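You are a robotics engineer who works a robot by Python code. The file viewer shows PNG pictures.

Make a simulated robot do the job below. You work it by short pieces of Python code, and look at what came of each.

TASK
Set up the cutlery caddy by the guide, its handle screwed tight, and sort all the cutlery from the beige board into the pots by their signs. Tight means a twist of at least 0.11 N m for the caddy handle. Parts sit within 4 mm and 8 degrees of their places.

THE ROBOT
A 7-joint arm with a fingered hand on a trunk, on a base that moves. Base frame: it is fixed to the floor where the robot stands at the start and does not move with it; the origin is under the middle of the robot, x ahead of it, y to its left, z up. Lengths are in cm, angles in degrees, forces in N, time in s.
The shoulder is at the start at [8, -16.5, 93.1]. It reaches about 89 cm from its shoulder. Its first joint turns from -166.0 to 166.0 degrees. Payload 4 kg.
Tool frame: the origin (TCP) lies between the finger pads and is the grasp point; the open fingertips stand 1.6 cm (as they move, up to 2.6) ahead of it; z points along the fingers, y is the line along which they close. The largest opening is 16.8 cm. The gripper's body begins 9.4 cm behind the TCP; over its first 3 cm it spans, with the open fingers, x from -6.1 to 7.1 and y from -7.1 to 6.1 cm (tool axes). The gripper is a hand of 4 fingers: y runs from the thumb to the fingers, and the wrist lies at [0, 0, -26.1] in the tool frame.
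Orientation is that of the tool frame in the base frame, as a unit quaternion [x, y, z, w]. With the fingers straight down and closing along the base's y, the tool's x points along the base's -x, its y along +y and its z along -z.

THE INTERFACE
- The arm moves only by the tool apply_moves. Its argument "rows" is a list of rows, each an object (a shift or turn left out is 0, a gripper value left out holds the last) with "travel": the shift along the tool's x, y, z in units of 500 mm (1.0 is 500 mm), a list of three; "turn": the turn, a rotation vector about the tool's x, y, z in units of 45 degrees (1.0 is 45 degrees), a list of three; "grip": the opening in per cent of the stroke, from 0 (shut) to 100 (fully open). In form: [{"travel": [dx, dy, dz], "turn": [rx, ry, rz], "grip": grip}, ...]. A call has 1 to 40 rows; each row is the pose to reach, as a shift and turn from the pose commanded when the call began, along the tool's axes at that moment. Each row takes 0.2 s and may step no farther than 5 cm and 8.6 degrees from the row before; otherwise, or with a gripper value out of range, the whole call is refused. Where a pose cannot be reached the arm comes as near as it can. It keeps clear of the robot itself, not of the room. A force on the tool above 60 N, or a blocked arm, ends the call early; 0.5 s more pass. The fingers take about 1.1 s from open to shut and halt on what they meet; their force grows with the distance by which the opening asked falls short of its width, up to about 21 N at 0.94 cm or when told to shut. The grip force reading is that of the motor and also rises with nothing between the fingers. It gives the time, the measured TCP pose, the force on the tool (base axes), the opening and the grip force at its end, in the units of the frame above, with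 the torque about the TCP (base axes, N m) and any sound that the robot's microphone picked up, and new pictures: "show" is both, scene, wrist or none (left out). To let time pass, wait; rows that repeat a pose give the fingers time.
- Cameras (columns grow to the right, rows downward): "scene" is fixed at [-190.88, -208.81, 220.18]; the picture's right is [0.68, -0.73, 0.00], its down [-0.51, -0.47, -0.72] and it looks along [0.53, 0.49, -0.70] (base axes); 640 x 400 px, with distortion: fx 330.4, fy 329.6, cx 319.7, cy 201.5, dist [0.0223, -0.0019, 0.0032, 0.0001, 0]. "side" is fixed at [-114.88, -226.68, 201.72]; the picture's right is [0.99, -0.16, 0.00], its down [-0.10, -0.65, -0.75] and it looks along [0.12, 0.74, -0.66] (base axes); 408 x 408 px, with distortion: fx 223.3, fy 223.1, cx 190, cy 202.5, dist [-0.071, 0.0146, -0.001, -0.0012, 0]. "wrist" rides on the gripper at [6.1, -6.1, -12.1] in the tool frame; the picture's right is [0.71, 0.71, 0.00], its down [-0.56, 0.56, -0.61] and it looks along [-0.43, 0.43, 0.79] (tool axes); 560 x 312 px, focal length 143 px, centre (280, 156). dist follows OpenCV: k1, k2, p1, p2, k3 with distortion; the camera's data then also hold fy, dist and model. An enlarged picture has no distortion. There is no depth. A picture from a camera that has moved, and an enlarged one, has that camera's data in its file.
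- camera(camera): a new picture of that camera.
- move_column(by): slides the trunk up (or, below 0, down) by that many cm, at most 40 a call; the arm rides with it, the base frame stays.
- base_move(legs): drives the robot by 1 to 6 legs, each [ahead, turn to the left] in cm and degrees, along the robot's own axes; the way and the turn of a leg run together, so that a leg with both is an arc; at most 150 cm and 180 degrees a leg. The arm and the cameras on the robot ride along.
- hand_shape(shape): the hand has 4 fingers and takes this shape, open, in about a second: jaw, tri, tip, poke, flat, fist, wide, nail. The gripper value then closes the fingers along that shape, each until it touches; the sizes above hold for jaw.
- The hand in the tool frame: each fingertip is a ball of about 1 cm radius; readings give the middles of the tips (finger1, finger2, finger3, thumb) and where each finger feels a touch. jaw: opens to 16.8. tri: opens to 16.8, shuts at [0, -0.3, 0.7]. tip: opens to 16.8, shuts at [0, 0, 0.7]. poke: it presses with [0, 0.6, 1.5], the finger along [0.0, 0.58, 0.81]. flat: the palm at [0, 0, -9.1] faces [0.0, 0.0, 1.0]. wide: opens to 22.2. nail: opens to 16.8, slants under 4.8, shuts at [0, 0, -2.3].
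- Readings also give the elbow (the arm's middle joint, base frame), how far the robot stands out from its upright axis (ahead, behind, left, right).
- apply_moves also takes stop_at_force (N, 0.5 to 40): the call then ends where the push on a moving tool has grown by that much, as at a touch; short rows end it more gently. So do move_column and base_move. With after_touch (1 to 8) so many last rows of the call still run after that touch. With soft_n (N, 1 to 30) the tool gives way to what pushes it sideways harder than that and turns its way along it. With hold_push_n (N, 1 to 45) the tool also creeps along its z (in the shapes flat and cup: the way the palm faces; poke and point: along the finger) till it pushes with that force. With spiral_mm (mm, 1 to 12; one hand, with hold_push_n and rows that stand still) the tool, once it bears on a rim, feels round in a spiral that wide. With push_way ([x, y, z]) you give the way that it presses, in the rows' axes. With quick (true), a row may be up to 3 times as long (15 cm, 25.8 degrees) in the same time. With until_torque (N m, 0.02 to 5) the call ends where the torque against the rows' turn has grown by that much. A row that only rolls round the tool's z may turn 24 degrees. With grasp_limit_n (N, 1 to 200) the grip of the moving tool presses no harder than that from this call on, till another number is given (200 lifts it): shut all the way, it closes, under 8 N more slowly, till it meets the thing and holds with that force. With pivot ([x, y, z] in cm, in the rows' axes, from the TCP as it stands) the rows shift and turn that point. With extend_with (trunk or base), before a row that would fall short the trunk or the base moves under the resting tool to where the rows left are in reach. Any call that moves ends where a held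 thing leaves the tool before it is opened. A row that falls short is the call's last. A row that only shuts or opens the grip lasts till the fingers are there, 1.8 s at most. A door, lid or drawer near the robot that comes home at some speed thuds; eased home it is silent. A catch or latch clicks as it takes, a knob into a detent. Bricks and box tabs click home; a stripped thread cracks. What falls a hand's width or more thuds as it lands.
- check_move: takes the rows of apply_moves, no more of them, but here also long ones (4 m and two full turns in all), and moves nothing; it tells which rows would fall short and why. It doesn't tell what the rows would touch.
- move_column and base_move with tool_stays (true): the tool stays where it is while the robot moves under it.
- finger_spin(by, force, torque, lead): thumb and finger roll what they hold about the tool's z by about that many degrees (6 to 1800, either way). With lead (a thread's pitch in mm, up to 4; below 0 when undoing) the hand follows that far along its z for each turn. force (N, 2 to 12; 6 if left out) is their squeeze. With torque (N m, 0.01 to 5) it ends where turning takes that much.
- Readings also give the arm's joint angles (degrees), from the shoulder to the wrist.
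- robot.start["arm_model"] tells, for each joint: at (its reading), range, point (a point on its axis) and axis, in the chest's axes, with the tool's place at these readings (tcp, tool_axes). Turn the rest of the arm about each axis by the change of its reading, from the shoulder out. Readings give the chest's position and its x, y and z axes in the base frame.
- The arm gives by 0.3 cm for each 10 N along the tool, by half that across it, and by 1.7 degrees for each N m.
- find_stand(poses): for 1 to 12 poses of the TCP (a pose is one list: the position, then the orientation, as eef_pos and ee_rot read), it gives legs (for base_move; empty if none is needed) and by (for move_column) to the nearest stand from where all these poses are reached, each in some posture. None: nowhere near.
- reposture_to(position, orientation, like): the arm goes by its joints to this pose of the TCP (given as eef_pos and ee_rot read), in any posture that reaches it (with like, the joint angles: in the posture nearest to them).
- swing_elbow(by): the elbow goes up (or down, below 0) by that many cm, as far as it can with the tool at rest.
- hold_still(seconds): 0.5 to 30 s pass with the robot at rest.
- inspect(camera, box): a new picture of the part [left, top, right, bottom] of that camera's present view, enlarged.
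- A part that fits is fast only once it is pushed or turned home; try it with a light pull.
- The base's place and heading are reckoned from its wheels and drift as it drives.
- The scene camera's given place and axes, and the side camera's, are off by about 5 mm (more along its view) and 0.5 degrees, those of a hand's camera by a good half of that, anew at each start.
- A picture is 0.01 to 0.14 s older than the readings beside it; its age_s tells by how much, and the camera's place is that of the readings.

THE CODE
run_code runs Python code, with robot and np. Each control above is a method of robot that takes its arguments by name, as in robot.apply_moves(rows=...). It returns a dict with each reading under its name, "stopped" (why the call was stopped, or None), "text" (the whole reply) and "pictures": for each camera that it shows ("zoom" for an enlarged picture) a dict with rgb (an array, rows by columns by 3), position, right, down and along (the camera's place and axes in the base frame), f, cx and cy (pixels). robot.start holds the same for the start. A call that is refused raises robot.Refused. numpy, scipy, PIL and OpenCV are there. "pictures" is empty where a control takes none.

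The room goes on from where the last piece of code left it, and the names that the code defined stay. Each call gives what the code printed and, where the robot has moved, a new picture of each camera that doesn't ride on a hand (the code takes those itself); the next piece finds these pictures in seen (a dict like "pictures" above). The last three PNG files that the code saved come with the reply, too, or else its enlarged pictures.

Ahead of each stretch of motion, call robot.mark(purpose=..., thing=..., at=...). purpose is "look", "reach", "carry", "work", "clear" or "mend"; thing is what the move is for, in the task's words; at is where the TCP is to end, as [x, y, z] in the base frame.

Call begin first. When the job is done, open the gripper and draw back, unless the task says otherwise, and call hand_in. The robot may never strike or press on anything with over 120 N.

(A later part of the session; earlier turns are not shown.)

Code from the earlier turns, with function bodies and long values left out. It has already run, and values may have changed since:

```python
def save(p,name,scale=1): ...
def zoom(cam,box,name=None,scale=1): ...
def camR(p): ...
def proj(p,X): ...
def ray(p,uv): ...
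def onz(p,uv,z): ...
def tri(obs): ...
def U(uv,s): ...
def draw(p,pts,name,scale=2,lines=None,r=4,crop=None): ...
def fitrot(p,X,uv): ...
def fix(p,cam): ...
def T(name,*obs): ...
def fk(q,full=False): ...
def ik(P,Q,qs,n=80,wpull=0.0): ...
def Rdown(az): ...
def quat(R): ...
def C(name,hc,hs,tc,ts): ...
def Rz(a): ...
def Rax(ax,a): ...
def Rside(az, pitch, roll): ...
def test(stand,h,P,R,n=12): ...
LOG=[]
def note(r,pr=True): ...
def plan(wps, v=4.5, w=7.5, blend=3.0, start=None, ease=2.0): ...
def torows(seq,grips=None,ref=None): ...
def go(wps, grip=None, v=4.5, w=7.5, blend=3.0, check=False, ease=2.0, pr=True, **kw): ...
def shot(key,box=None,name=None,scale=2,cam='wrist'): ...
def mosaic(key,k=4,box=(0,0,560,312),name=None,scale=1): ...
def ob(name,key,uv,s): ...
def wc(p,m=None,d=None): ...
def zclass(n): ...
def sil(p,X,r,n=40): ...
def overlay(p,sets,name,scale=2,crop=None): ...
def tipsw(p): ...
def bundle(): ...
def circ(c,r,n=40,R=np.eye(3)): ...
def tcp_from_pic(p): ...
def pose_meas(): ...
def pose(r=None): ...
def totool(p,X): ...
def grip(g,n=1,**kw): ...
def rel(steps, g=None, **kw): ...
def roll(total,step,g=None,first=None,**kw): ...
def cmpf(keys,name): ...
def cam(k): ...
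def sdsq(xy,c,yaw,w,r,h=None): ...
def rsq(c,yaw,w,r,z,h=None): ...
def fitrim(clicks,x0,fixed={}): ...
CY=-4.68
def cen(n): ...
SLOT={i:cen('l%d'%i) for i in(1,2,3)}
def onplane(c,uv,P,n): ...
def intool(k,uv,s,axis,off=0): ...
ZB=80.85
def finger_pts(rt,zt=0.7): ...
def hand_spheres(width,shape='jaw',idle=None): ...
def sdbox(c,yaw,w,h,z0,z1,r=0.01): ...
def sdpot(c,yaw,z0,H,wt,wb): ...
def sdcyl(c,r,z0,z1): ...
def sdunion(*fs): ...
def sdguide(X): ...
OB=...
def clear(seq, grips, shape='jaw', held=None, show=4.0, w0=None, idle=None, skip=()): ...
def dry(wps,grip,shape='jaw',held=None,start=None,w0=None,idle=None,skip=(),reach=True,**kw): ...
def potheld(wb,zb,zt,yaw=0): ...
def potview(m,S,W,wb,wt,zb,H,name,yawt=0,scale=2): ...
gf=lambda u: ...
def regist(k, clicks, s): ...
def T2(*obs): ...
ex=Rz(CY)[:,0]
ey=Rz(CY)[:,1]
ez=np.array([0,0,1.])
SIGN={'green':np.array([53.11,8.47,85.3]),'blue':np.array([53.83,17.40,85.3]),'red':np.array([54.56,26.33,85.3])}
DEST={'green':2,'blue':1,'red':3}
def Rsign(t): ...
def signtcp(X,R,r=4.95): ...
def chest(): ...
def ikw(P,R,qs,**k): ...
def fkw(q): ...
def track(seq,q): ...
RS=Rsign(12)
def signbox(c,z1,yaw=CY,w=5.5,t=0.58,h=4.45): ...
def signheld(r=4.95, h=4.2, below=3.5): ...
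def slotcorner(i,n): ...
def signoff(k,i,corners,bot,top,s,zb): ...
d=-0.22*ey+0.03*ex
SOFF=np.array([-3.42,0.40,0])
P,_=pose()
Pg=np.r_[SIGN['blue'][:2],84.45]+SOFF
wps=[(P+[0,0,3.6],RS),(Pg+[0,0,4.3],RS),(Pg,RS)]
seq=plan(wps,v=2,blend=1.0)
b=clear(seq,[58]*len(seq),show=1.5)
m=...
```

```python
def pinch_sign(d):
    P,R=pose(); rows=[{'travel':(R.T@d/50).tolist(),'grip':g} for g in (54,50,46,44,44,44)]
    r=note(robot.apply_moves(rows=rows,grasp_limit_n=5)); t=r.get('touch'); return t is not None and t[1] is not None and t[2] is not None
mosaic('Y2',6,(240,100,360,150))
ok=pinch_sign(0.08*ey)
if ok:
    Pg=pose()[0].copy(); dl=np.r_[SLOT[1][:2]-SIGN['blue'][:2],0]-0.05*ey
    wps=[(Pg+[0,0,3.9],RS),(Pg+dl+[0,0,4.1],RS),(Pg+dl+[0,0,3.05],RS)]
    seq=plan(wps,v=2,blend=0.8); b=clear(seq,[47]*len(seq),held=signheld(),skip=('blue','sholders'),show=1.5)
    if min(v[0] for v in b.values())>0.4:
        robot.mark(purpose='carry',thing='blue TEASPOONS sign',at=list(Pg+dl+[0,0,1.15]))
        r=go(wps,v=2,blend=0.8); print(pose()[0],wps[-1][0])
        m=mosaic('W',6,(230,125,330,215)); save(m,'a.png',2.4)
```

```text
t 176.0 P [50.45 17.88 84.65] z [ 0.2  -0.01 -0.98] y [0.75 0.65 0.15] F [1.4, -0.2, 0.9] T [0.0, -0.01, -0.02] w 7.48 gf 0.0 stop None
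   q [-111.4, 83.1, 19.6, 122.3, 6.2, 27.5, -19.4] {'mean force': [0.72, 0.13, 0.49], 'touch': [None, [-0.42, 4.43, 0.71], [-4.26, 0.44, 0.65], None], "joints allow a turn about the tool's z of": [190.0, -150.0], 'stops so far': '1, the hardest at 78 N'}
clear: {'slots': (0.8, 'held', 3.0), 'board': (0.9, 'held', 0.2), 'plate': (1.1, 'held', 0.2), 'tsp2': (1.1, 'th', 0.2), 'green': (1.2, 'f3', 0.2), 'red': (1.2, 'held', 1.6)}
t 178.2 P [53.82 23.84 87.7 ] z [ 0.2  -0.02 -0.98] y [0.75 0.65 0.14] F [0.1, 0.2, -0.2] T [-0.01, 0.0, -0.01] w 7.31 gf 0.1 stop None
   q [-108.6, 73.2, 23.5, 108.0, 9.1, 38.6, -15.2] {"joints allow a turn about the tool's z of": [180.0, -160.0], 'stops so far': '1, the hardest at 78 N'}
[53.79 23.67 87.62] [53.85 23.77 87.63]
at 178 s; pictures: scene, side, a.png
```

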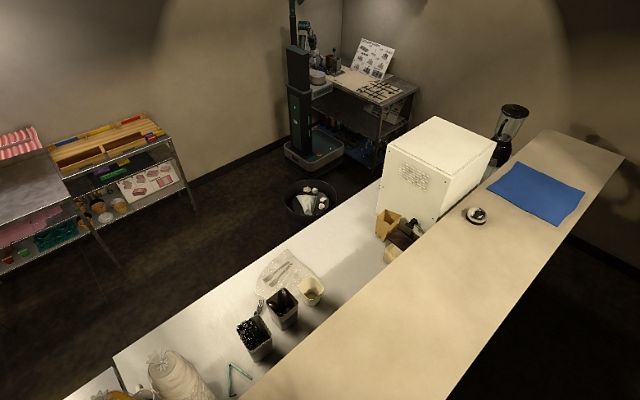

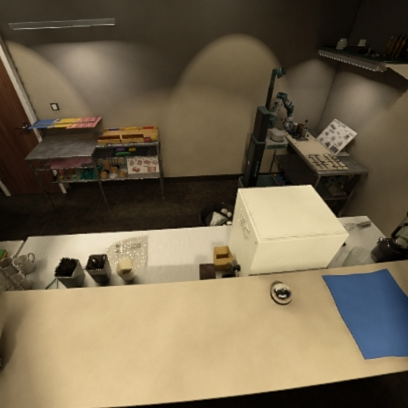

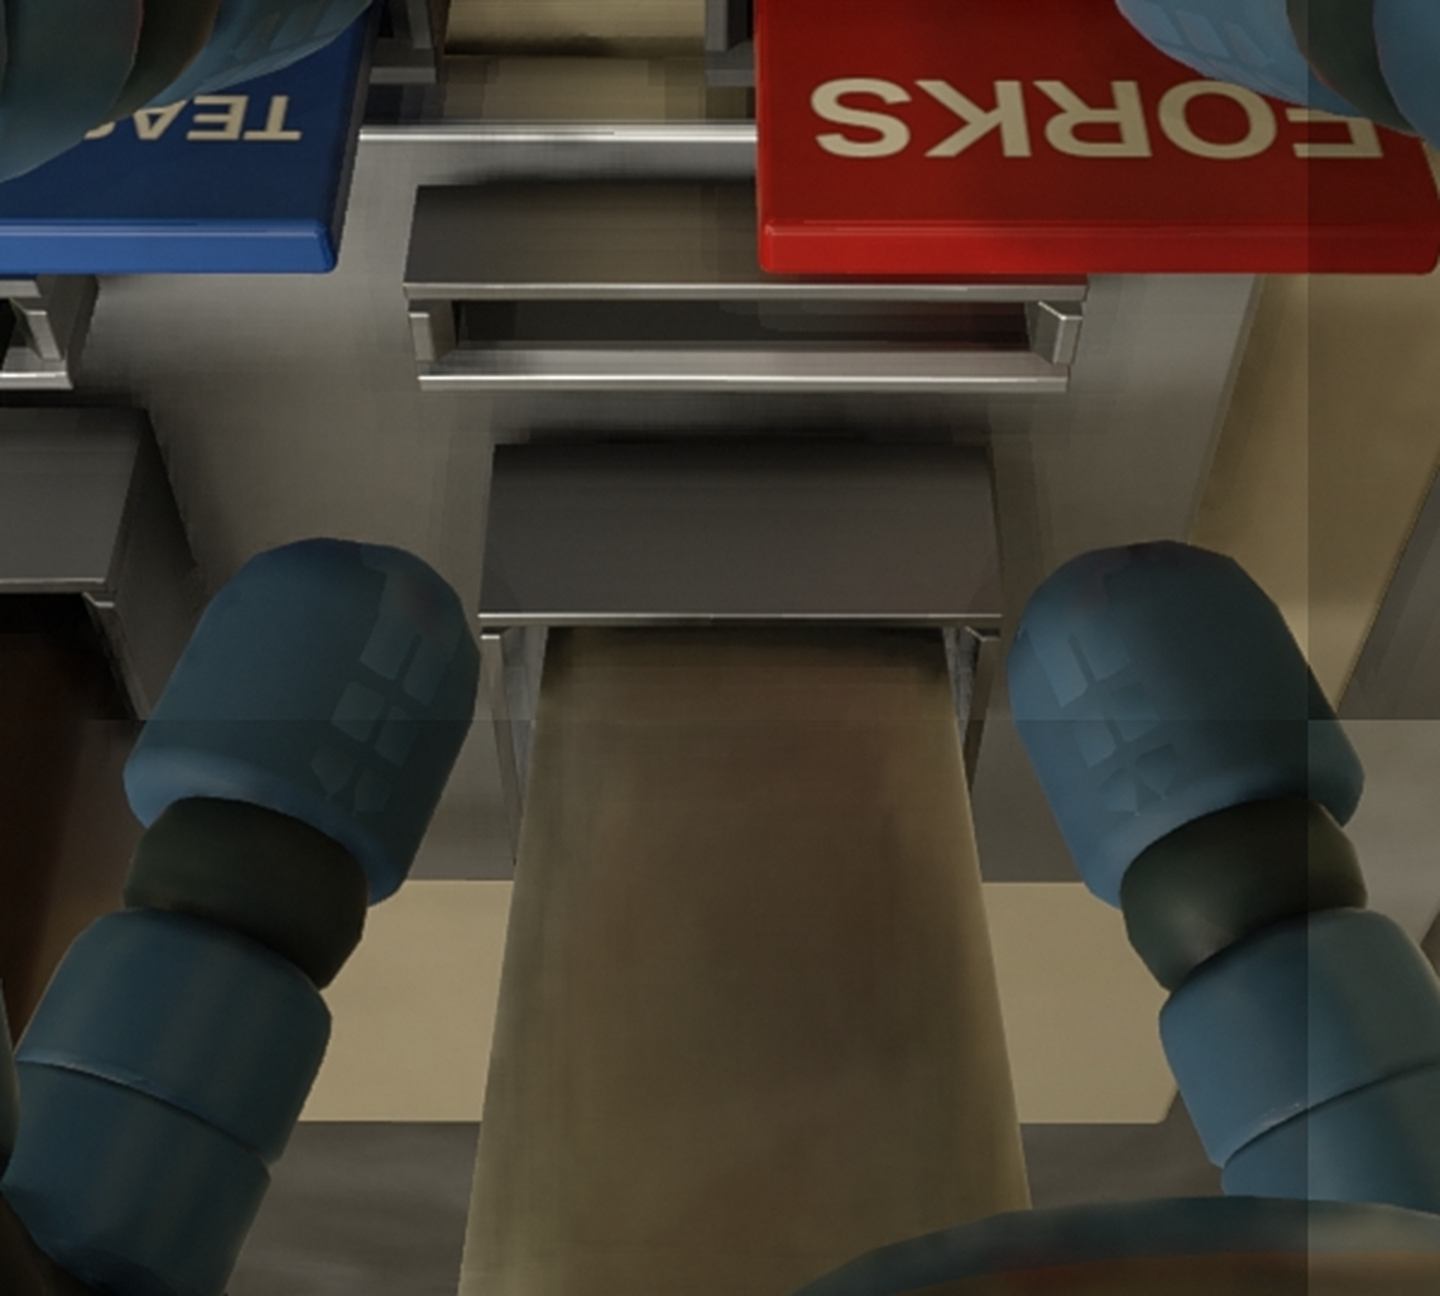

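```python
for l in LOG[-9:]: print(l['time_s'],l['width'],l['grip_force'],l['fingertips'],l.get('touch'),l.get('mean force'))
```

```text
162.2 9.61 0.0 [[5.85, 0.08, 0.64], [0.0, 5.83, 0.63], [-5.76, -0.01, 0.71], [-0.01, -5.78, 0.63]] None None
164.7 7.91 4.7 [[4.32, 0.0, 0.65], [0.01, 5.02, 0.69], [-4.95, 0.02, 0.54], [0.04, -4.63, 0.62]] [None, [-0.36, 4.41, 0.6], [-4.4, 0.44, 0.54], None] [0.22, 0.11, 0.2]
166.8 7.91 4.7 [[4.32, 0.0, 0.65], [0.01, 5.02, 0.69], [-4.95, 0.02, 0.54], [0.04, -4.63, 0.62]] [None, [-0.32, 4.36, 0.57], [-4.42, 0.39, 0.6], None] None
168.3 7.92 5.0 [[4.32, 0.0, 0.65], [-0.11, 4.83, 0.62], [-4.95, 0.02, 0.54], [0.04, -4.63, 0.62]] [None, [-0.46, 4.26, 0.62], [-4.34, 0.38, 0.63], None] None
170.7 7.92 4.5 [[4.32, 0.0, 0.65], [-0.02, 5.0, 0.59], [-4.95, 0.02, 0.54], [0.04, -4.63, 0.62]] [None, [-0.42, 4.43, 0.72], [-4.37, 0.41, 0.56], None] None
171.7 9.68 0.0 [[5.75, 0.0, 0.71], [-0.06, 5.85, 0.59], [-5.82, 0.0, 0.67], [-0.03, -5.81, 0.75]] None [0.39, 0.26, 0.84]
173.7 9.68 0.1 [[5.75, 0.0, 0.71], [-0.06, 5.85, 0.59], [-5.82, 0.0, 0.67], [-0.03, -5.81, 0.75]] None None
176.0 7.48 0.0 [[4.62, -0.03, 0.56], [-0.02, 4.97, 0.66], [-4.94, 0.06, 0.8], [0.08, -4.73, 0.65]] [None, [-0.42, 4.43, 0.71], [-4.26, 0.44, 0.65], None] [0.72, 0.13, 0.49]
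178.2 7.31 0.1 [[4.62, -0.03, 0.56], [-0.01, 4.72, 0.69], [-4.56, 0.0, 0.78], [0.08, -4.73, 0.65]] None None
at 178 s; pictures: none, as the robot has not moved
```

```python
def pinch_sign(d):
    P,R=pose(); rows=[{'travel':(R.T@d/50).tolist(),'grip':g} for g in (53,48,43,38,38,38,38)]
    r=note(robot.apply_moves(rows=rows,grasp_limit_n=5)); t=r.get('touch'); print(r['fingertips'],r.get('mean force'))
    return t is not None and t[1] is not None and t[2] is not None and r['grip_force']>3
P,_=pose(); Pg=np.r_[SIGN['blue'][:2],84.4]+SOFF+0.08*ey-0.03*ex
wps=[(P+[-0.3,-0.3,1.3],RS),(Pg+[0,0,4.3],RS),(Pg,RS)]
gf=lambda u:np.interp(u,[0.8,1.6],[44,58])
seq=plan(wps,v=2,blend=1.0); b=clear(seq,[gf(u) for _,_,u in seq],show=1.5)
if min(v[0] for v in b.values())>=0.1:
    robot.mark(purpose='mend',thing='blue TEASPOONS sign',at=list(Pg))
    r=go(wps,gf,v=2,blend=1.0); print(pose()[0],Pg)
    m=mosaic('Y',6,(210,135,340,225)); save(m,'a.png',1.8)
```

```text
clear: {'blue': (0.1, 'f3', 3.0), 'red': (0.6, 'f2', 3.0), 'green': (0.7, 'f3', 2.9), 'slots': (0.8, 'f2', 3.0), 'board': (1.0, 'f1', 3.0), 'tsp2': (1.0, 'th', 3.0), 'sholders': (1.3, 'f3', 3.0)}
t 180.2 P [50.5  17.89 84.16] z [ 0.21 -0.02 -0.98] y [0.75 0.65 0.14] F [-0.1, 0.2, -1.0] T [0.03, 0.02, -0.02] w 9.72 gf 0.1 stop None
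   q [-110.3, 81.3, 19.3, 123.0, 6.7, 27.3, -19.0] {"joints allow a turn about the tool's z of": [190.0, -150.0], 'stops so far': '1, the hardest at 78 N'}
[50.49 17.89 84.27] [50.39 17.88 84.4 ]
at 180 s; pictures: scene, side, a.png
```

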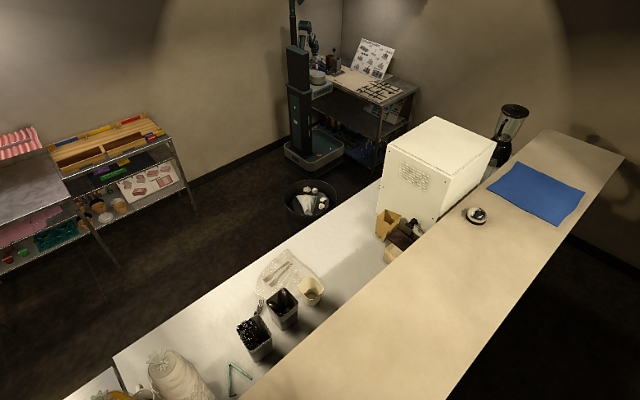

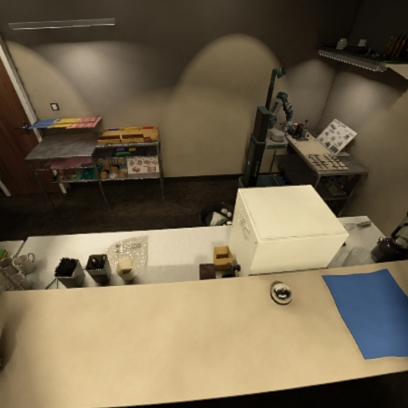

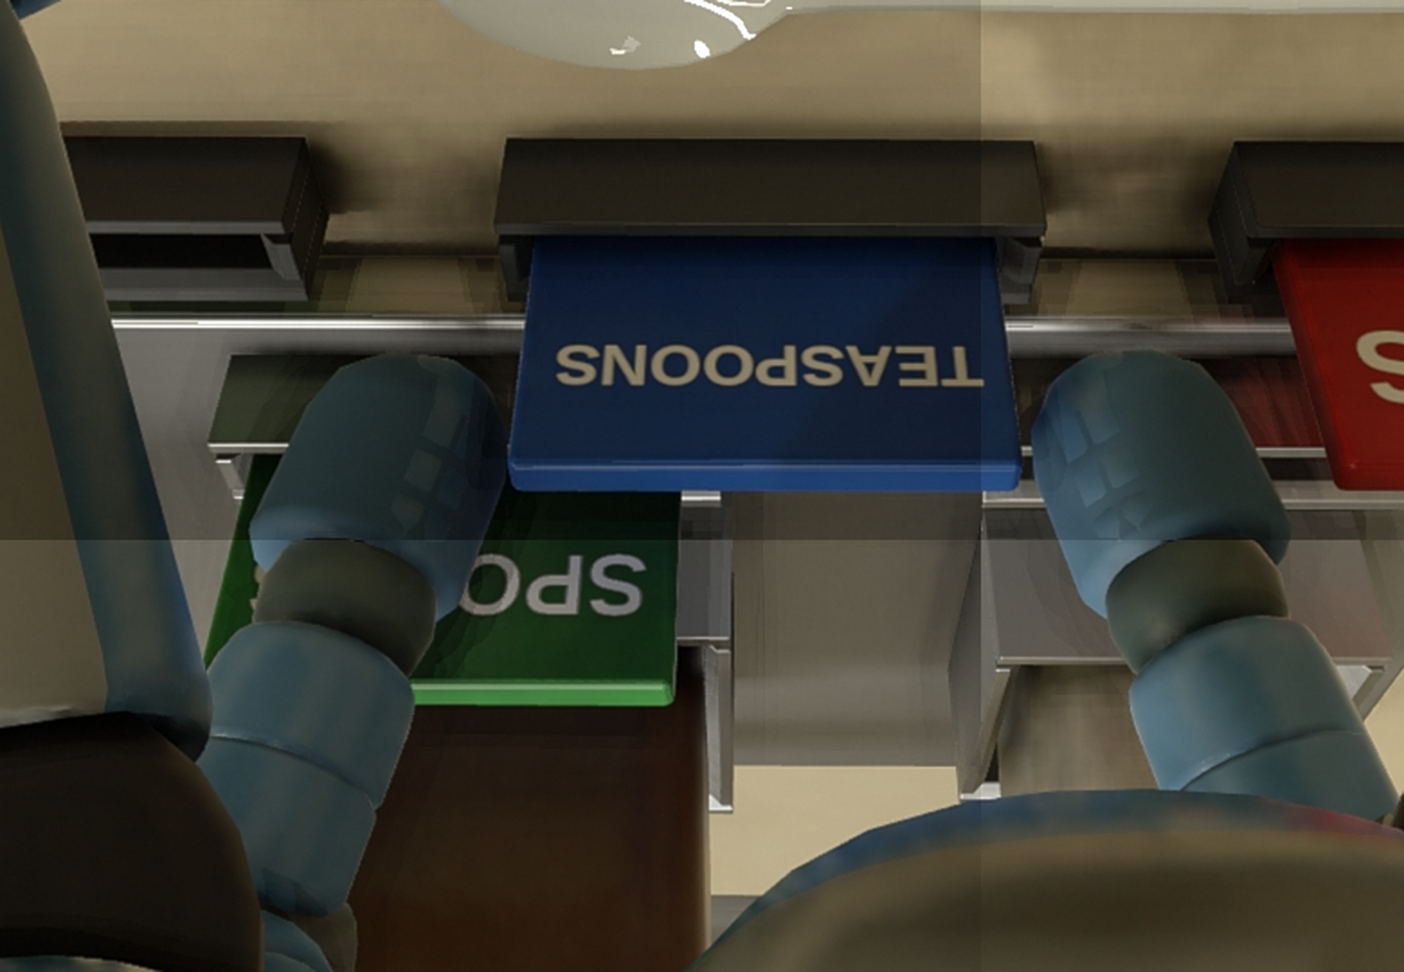

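```python
def carry_sign(nm,label,via=None):
    global Pg
    Pg=pose()[0].copy(); i=DEST[nm]; dl=np.r_[SLOT[i][:2]-SIGN[nm][:2],0]-0.05*ey
    wps=(via(Pg,dl) if via else [(Pg+[0,0,3.9],RS),(Pg+dl+[0,0,4.1],RS)])+[(Pg+dl+[0,0,3.05],RS)]
    v=2 if via is None else 2.8
    seq=plan(wps,v=v,blend=0.8); b=clear(seq,[44]*len(seq),held=signheld(below=3.4),skip=(nm,'sholders'),show=1.5)
    if min(v_[0] for v_ in b.values())>0.4:
        robot.mark(purpose='carry',thing=label,at=list(Pg+dl+[0,0,1.15]))
        r=go(wps,v=v,blend=0.8); print(pose()[0],wps[-1][0])
        m=mosaic('W',6,(230,125,330,215)); save(m,'a.png',2.4)
ok=pinch_sign(-0.1*ex-0.03*ey)
if ok: carry_sign('blue','blue TEASPOONS sign')
```

```text
t 187.5 P [50.39 18.06 84.41] z [ 0.21 -0.02 -0.98] y [0.75 0.65 0.15] F [-0.1, 0.0, 0.7] T [-0.01, -0.01, 0.01] w 6.88 gf 5.4 stop None
   q [-110.5, 81.3, 19.0, 123.2, 6.8, 27.3, -18.9] {'mean force': [0.52, 0.21, 0.58], 'touch': [None, [-0.52, 4.42, 0.66], [-4.45, 0.52, 0.68], None], "joints allow a turn about the tool's z of": [190.0, -150.0], 'stops so far': '1, the hardest at 78 N'}
[[3.4, 0.05, 0.48], [-0.06, 4.83, 0.61], [-5.04, 0.01, 0.69], [-0.01, -3.95, 0.44]] [0.52, 0.21, 0.58]
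clear: {'slots': (0.7, 'held', 3.0), 'board': (0.8, 'held', 0.2), 'red': (1.0, 'held', 1.6), 'tsp2': (1.0, 'th', 0.2), 'plate': (1.2, 'held', 0.2)}
t 189.6 P [53.75 23.92 87.37] z [ 0.21 -0.02 -0.98] y [0.75 0.64 0.15] F [-0.3, 0.0, -0.4] T [0.0, 0.03, 0.0] w 6.88 gf 4.6 stop None
   q [-109.7, 74.0, 24.4, 107.5, 9.2, 38.3, -14.4] {'touch': [None, [-0.54, 4.48, 0.73], [-4.51, 0.48, 0.71], None], "joints allow a turn about the tool's z of": [180.0, -160.0], 'stops so far': '1, the hardest at 78 N'}
[53.66 23.95 87.45] [53.69 23.87 87.44]
at 190 s; pictures: scene, side, a.png
```

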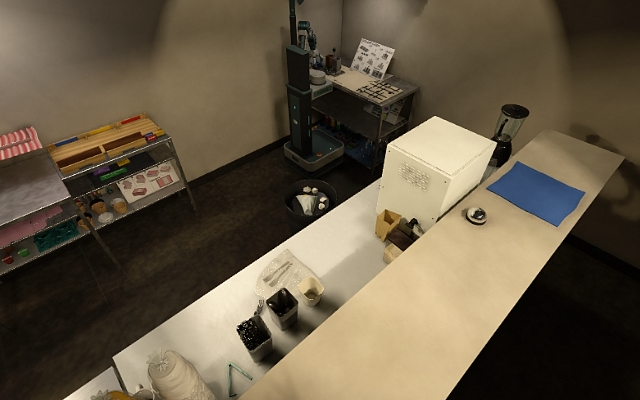

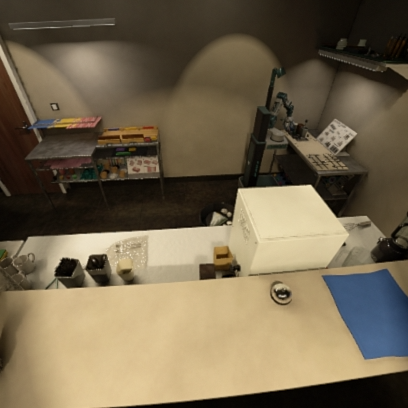

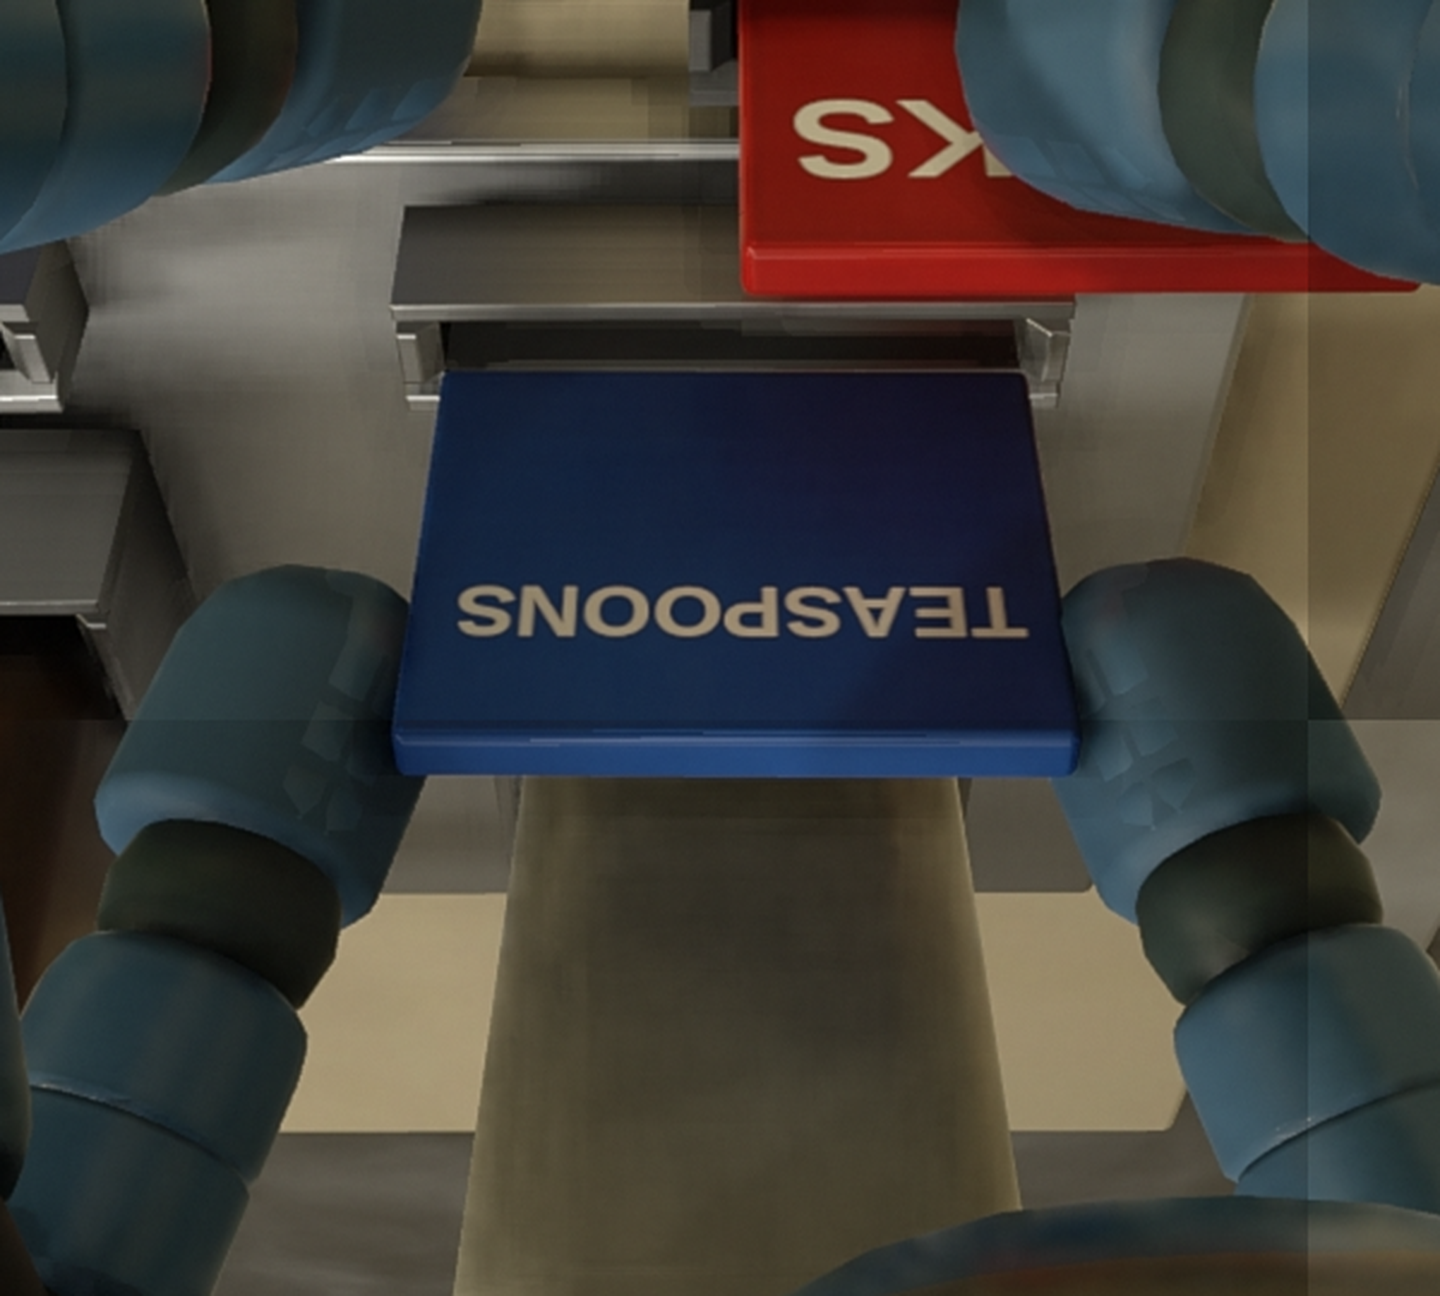

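```python
o=signoff('W',1,dict(nr=(390,305),nl=(1075,306),fr=(407,408),fl=(1056,407)),[(441,372),(1027,373)],[(396,774),(1074,777)],2.4,ZB+pose()[0][2]-Pg[2]+0.09); print(o)
d=-(o[0]-0.05)*ex-(o[1]+0.08)*ey; print(d)
r=rel([d-ez*z for z in (0.2,0.45,0.75,1.05,1.3,1.55,1.75,1.9,2.05,2.15)],stop_at_force=3.5)
print(pose()[0],'expected z',Pg[2]+1.1)
m=mosaic('X',6,(230,125,330,215)); save(m,'a.png',1.6)
```

```text
pic bias [0.18 0.19 0.  ] bottom front (want -0.29) [-0.44 -2.77 -0.42  2.81] top back (want +0.29) [-0.06 -2.81 -0.    2.85]
[-0.14  0.02]
[ 0.18 -0.12 -0.  ]
t 191.0 P [54.02 23.81 86.89] z [ 0.21 -0.02 -0.98] y [0.75 0.64 0.15] F [-0.7, 0.3, 0.2] T [0.03, 0.01, 0.04] w 6.88 gf 4.7 stop stopped in row 5: the force on the tool changed by as much as was asked; the commanded pose now lies on the row's line, as far along as the tool got
   q [-109.1, 73.8, 25.0, 107.7, 9.0, 37.2, -14.7] {'touch': [None, [-0.46, 4.43, 0.74], [-4.52, 0.53, 0.76], None], "joints allow a turn about the tool's z of": [180.0, -160.0], 'stops so far': '1, the hardest at 78 N', 'stopped in row 5': "the force on the tool changed by as much as was asked; the commanded pose now lies on the row's line, as far along as the tool got"}
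[54.03 23.71 86.87] expected z 85.49028051536314
at 191 s; pictures: scene, side, a.png
```

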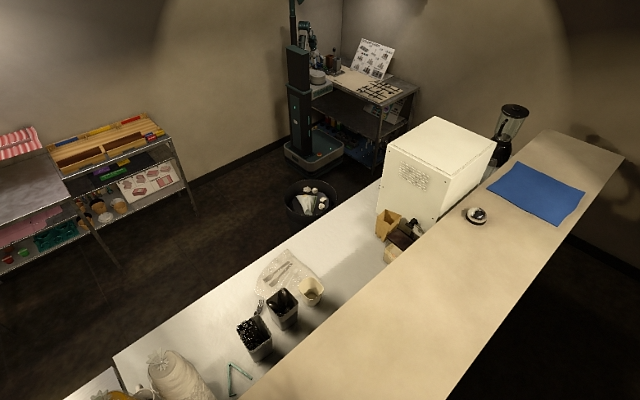

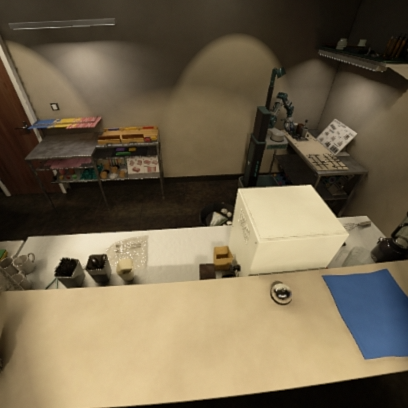

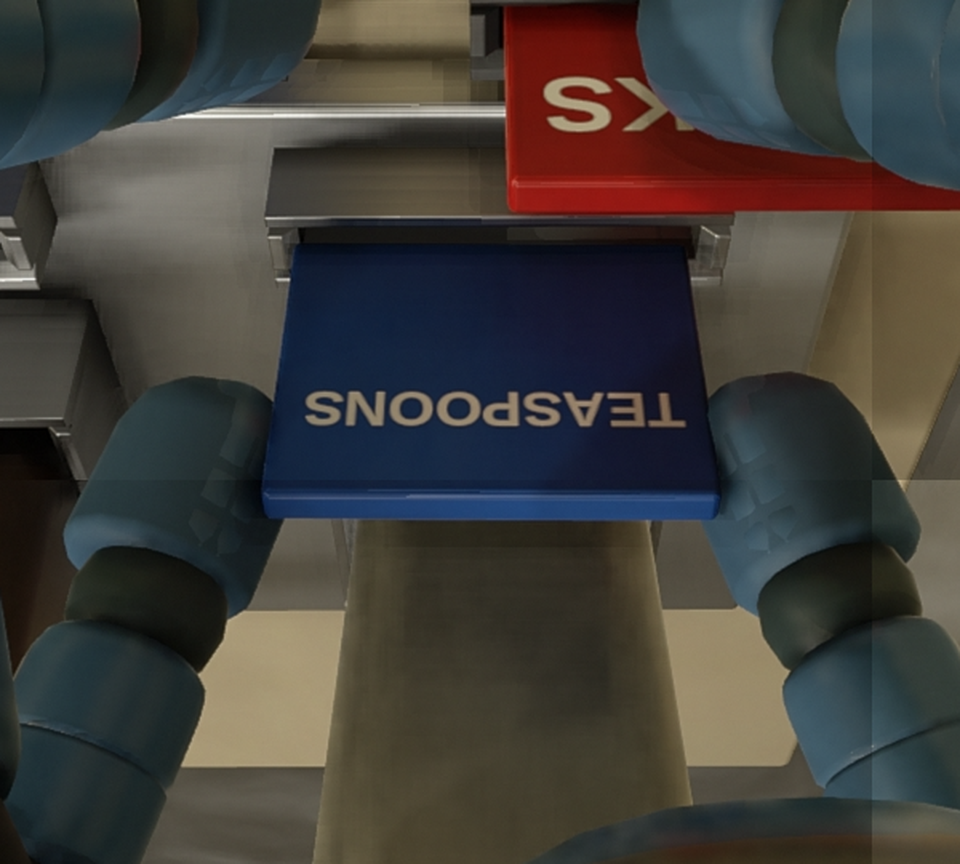

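```python
robot.mark(purpose='mend',thing='blue TEASPOONS sign',at=[53.88,23.85,85.5])
d=-0.15*ex+0.12*ey
r=rel([d+0.03*ez,d-0.05*ez]+[d-ez*z for z in (0.25,0.5,0.75,1.0,1.2,1.35,1.5)],stop_at_force=4)
print(pose()[0],'expected z',Pg[2]+1.1)
m=mosaic('X',6,(230,125,330,215)); save(m,'a.png',1.6)
```

```text
t 193.0 P [53.95 23.87 85.55] z [ 0.21 -0.02 -0.98] y [0.75 0.64 0.15] F [0.7, -1.2, 3.3] T [-0.02, -0.08, 0.01] w 6.88 gf 4.8 stop None
   q [-109.1, 73.6, 26.6, 108.5, 8.8, 34.8, -14.0] {'touch': [None, [-0.45, 4.41, 0.64], [-4.53, 0.5, 0.71], None], "joints allow a turn about the tool's z of": [180.0, -160.0], 'stops so far': '1, the hardest at 78 N'}
[53.9  23.79 85.44] expected z 85.49028051536314
at 193 s; pictures: scene, side, a.png
```

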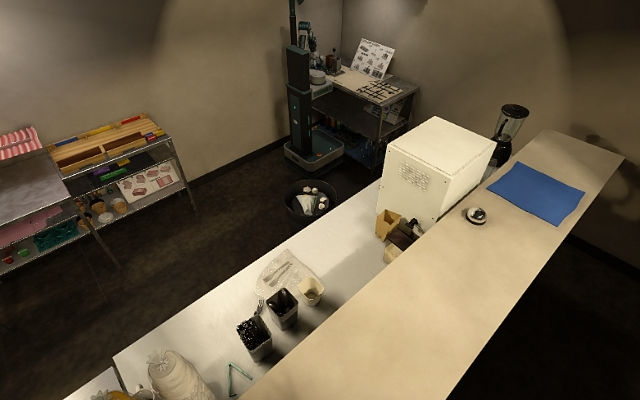

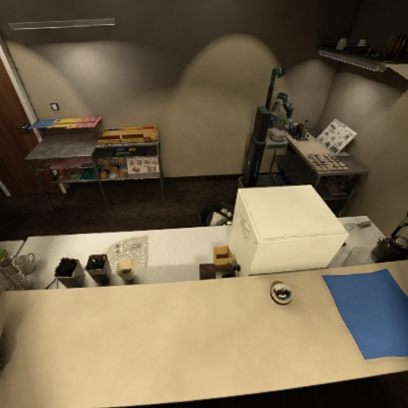

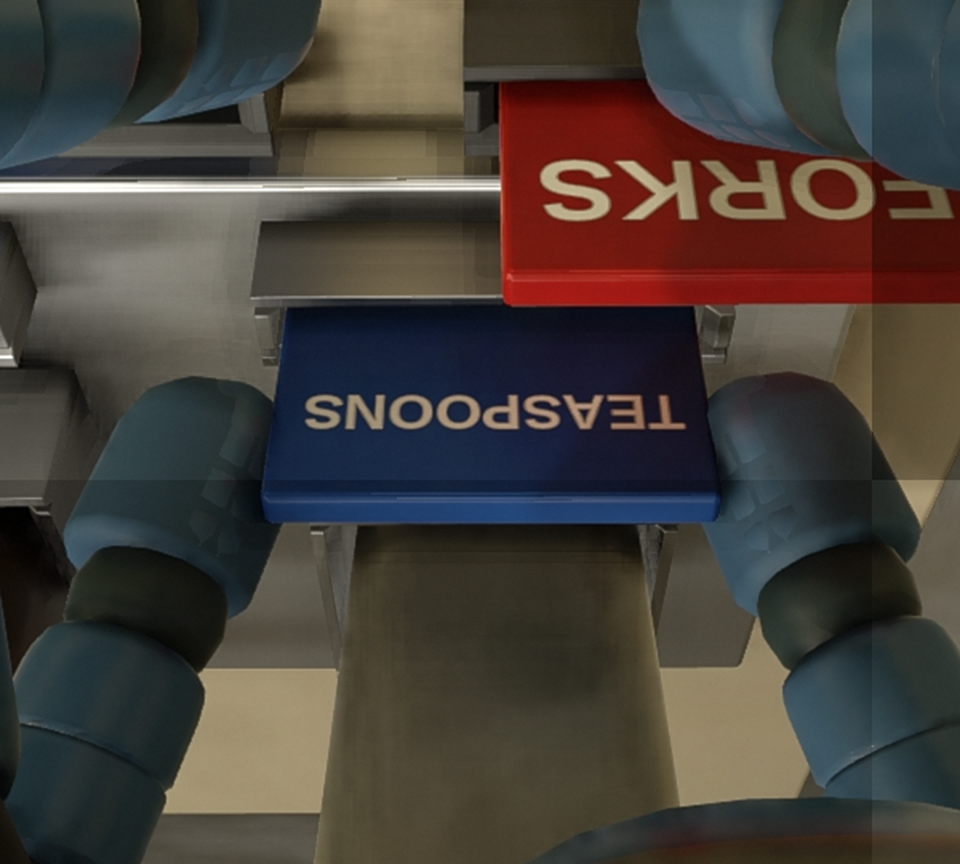

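```python
OB['blue']=sdbox(SLOT[1],CY,0.6,5.6,82,86.3)
robot.mark(purpose='clear',thing='blue TEASPOONS sign',at=[53.9,23.8,89])
r=grip(58)
P,_=pose(); Pg=np.r_[SIGN['red'][:2],84.4]+np.array([-3.42,0.46,0])
wps=[(P+[0,0,3.6],RS),(Pg+[0,0,4.4],RS),(Pg,RS)]
seq=plan(wps,v=2,blend=1.0); b=clear(seq,[58]*len(seq),show=1.5)
if min(v[0] for v in b.values())>=0.05:
    robot.mark(purpose='reach',thing='red FORKS sign',at=list(Pg))
    r=go(wps,58,v=2,blend=1.0); print(pose()[0],Pg)
    m=mosaic('Y',6,(210,135,340,225)); save(m,'a.png',1.8)
    m=mosaic('Y3',6,(140,80,300,160)); save(m,'b.png',1.6)
```

```text
t 194.0 P [53.78 23.89 85.34] z [ 0.21 -0.02 -0.98] y [0.75 0.64 0.15] F [0.3, 1.1, -0.5] T [-0.01, 0.02, -0.03] w 9.73 gf 0.0 stop None
   q [-109.1, 73.6, 26.7, 108.6, 8.8, 34.7, -13.9] {'mean force': [-0.03, -0.18, 1.36], "joints allow a turn about the tool's z of": [180.0, -160.0], 'stops so far': '1, the hardest at 78 N'}
clear: {'blue': (0.1, 'f3', 0.2), 'red': (0.1, 'f3', 2.9), 'slots': (0.8, 'f3', 3.0), 'board': (1.0, 'f1', 3.0), 'sholders': (1.3, 'f3', 3.0)}
t 196.0 P [51.1  26.91 84.37] z [ 0.21 -0.02 -0.98] y [0.75 0.65 0.15] F [0.7, 0.4, 0.6] T [0.02, 0.02, -0.02] w 9.73 gf 0.1 stop None
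   q [-110.6, 69.2, 27.8, 109.4, 9.7, 33.5, -8.9] {"joints allow a turn about the tool's z of": [180.0, -170.0], 'stops so far': '1, the hardest at 78 N'}
[51.09 26.77 84.39] [51.14 26.79 84.4 ]
at 196 s; pictures: scene, side, a.png, b.png
```

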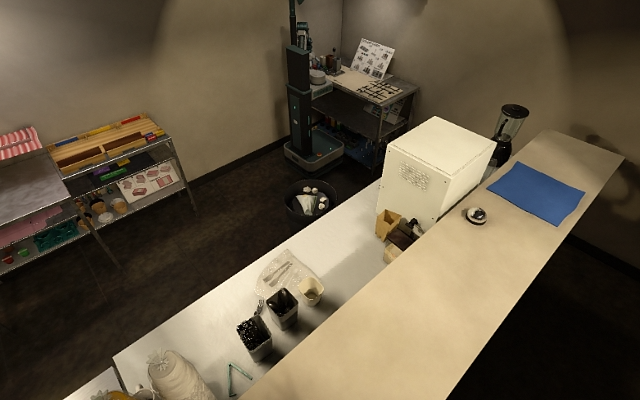

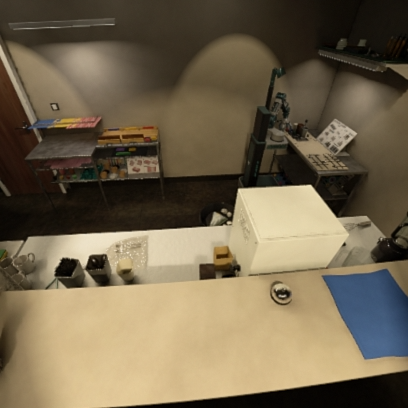

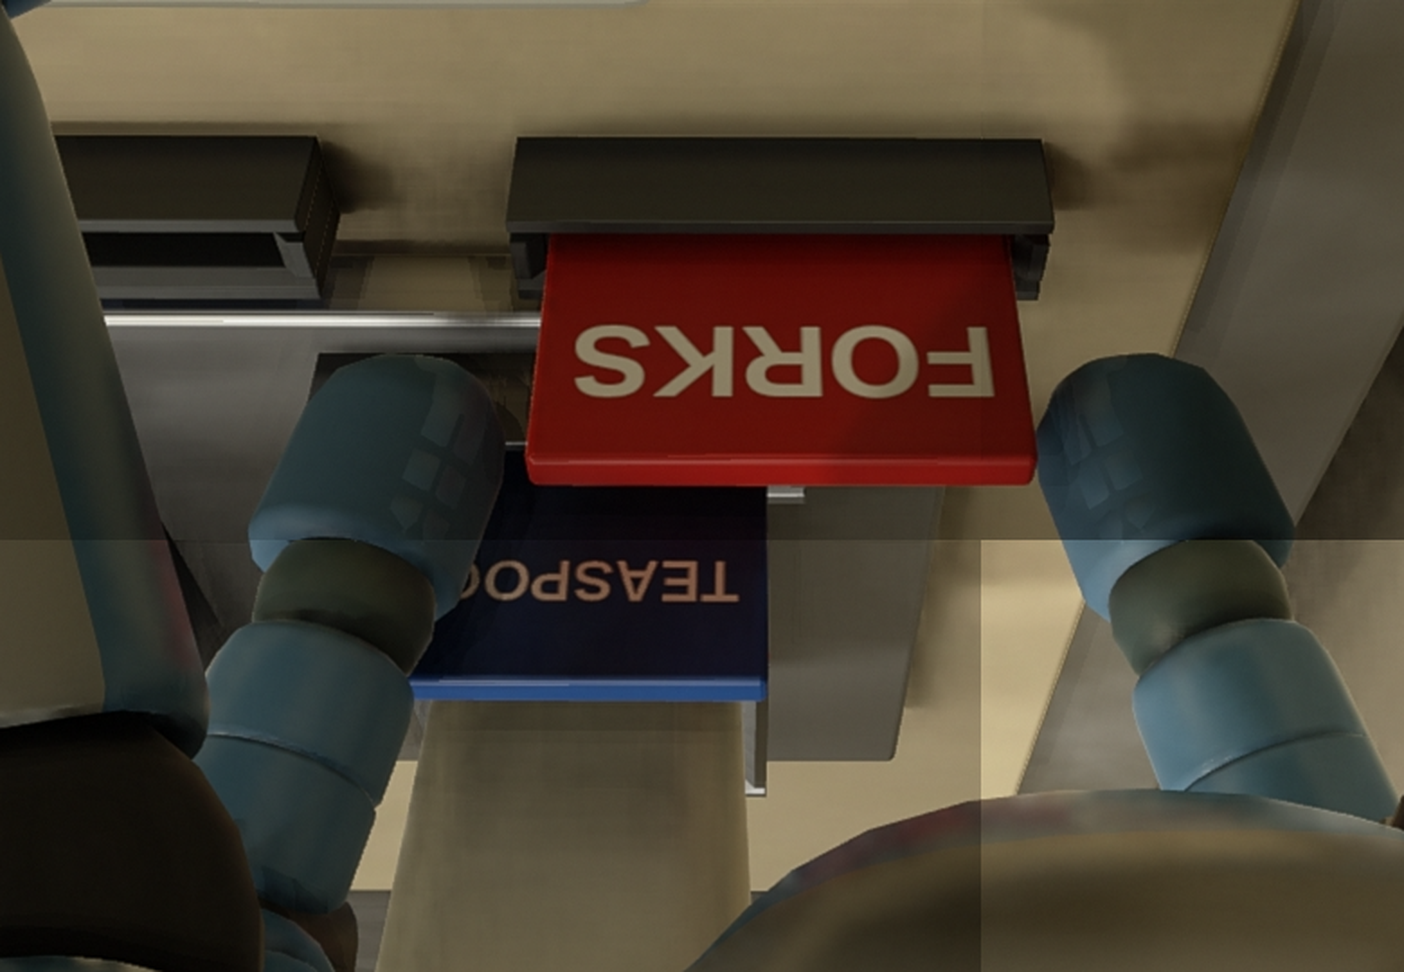

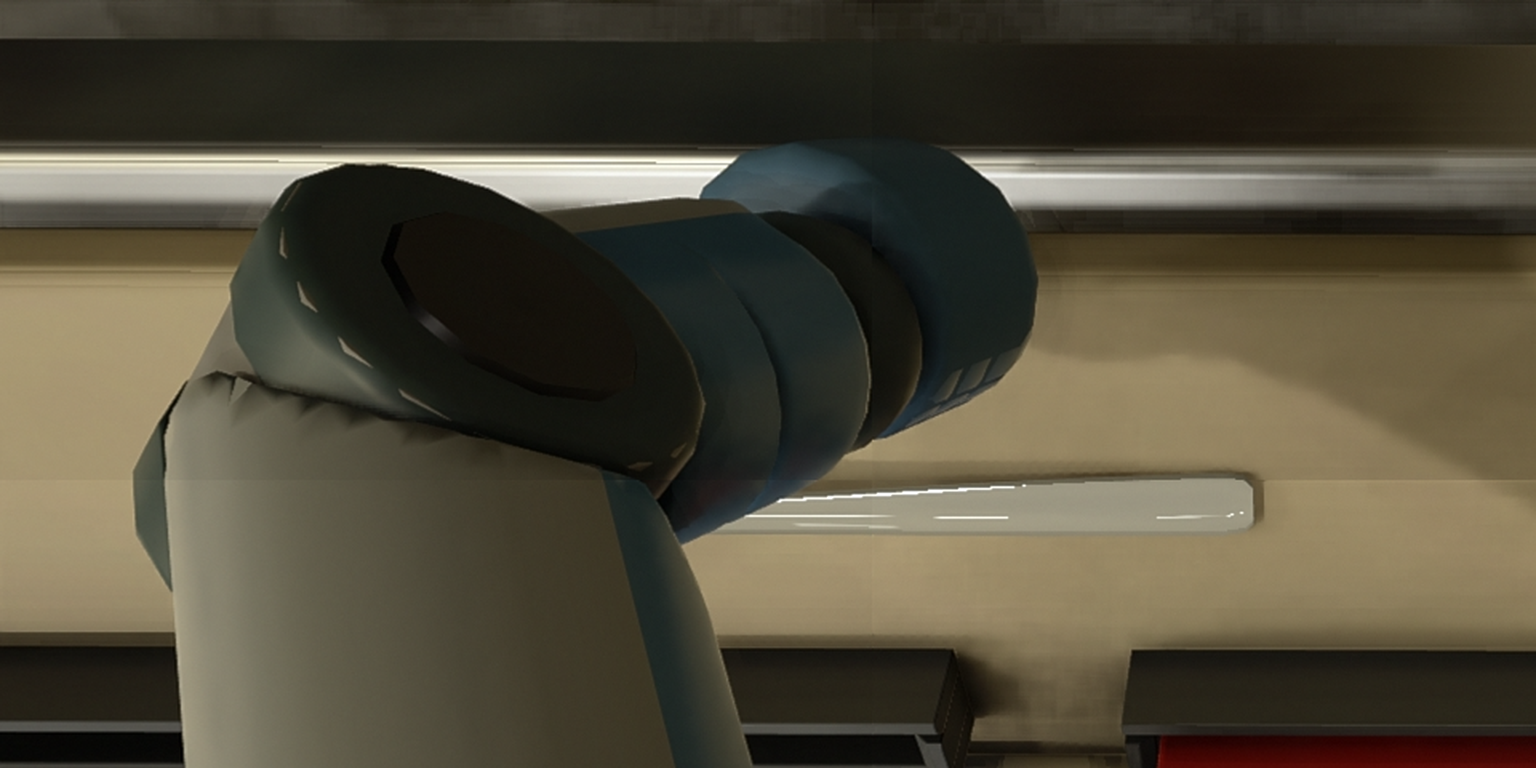

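```python
P,R=pose(); d=0.1*ey
r=note(robot.apply_moves(rows=[{'travel':(R.T@d/50).tolist(),'grip':52},{'travel':(R.T@d/50).tolist(),'grip':38},{'travel':(R.T@d/50).tolist(),'grip':38}],grasp_limit_n=5)); print(r['fingertips'])
t=r.get('touch')
if t and t[1] and t[2] and r['grip_force']>3:
    Pg=pose()[0].copy(); Pd=np.r_[SLOT[3][:2],Pg[2]]+np.array([-3.37,0.36,0])
    wps=[(Pg+[0,0,3.9],RS),(Pd+[-1.6,3.5,4.3],RS),(Pd+[0,0,4.0],RS),(Pd+[0,0,2.8],RS)]
    seq=plan(wps,v=2.8,blend=0.8); b=clear(seq,[44]*len(seq),held=signheld(below=3.4),skip=('red','sholders'),show=1.6)
    if min(v_[0] for v_ in b.values())>0.35:
        robot.mark(purpose='carry',thing='red FORKS sign',at=list(Pd+[0,0,1.1]))
        r=go(wps,v=2.8,blend=0.8); print(pose()[0],wps[-1][0])
        m=mosaic('W',6,(230,125,330,215)); save(m,'a.png',2.4)
```

```text
t 201.9 P [51.22 26.81 84.36] z [ 0.21 -0.02 -0.98] y [0.75 0.65 0.15] F [0.2, -0.2, -1.0] T [0.03, 0.03, 0.03] w 7.78 gf 4.7 stop None
   q [-110.6, 69.1, 27.9, 109.3, 9.7, 33.6, -8.8] {'mean force': [0.32, -0.3, 0.19], 'touch': [None, [-0.45, 4.41, 0.64], [-4.42, 0.34, 0.54], None], "joints allow a turn about the tool's z of": [180.0, -170.0], 'stops so far': '1, the hardest at 78 N'}
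[[4.32, 0.0, 0.65], [-0.06, 4.97, 0.59], [-5.01, 0.04, 0.57], [0.01, -4.65, 0.56]]
clear: {'slots': (0.4, 'held', 4.0), 'board': (1.1, 'held', 0.2), 'plate': (1.1, 'held', 0.2), 'green': (1.2, 'held', 2.0), 'blue': (1.2, 'f3', 0.2)}
t 205.0 P [52.36  3.96 86.97] z [ 0.21 -0.01 -0.98] y [0.74 0.65 0.15] F [0.7, 0.2, 0.0] T [0.02, -0.01, 0.01] w 7.79 gf 5.3 stop None
   q [-100.1, 100.1, 9.0, 131.1, -0.2, 27.8, -44.3] {'touch': [None, [-0.4, 4.44, 0.63], [-4.26, 0.38, 0.53], None], "joints allow a turn about the tool's z of": [210.0, -130.0], 'stops so far': '1, the hardest at 78 N'}
[52.27  3.83 86.94] [52.25  3.83 87.15]
at 206 s; pictures: scene, side, a.png
```

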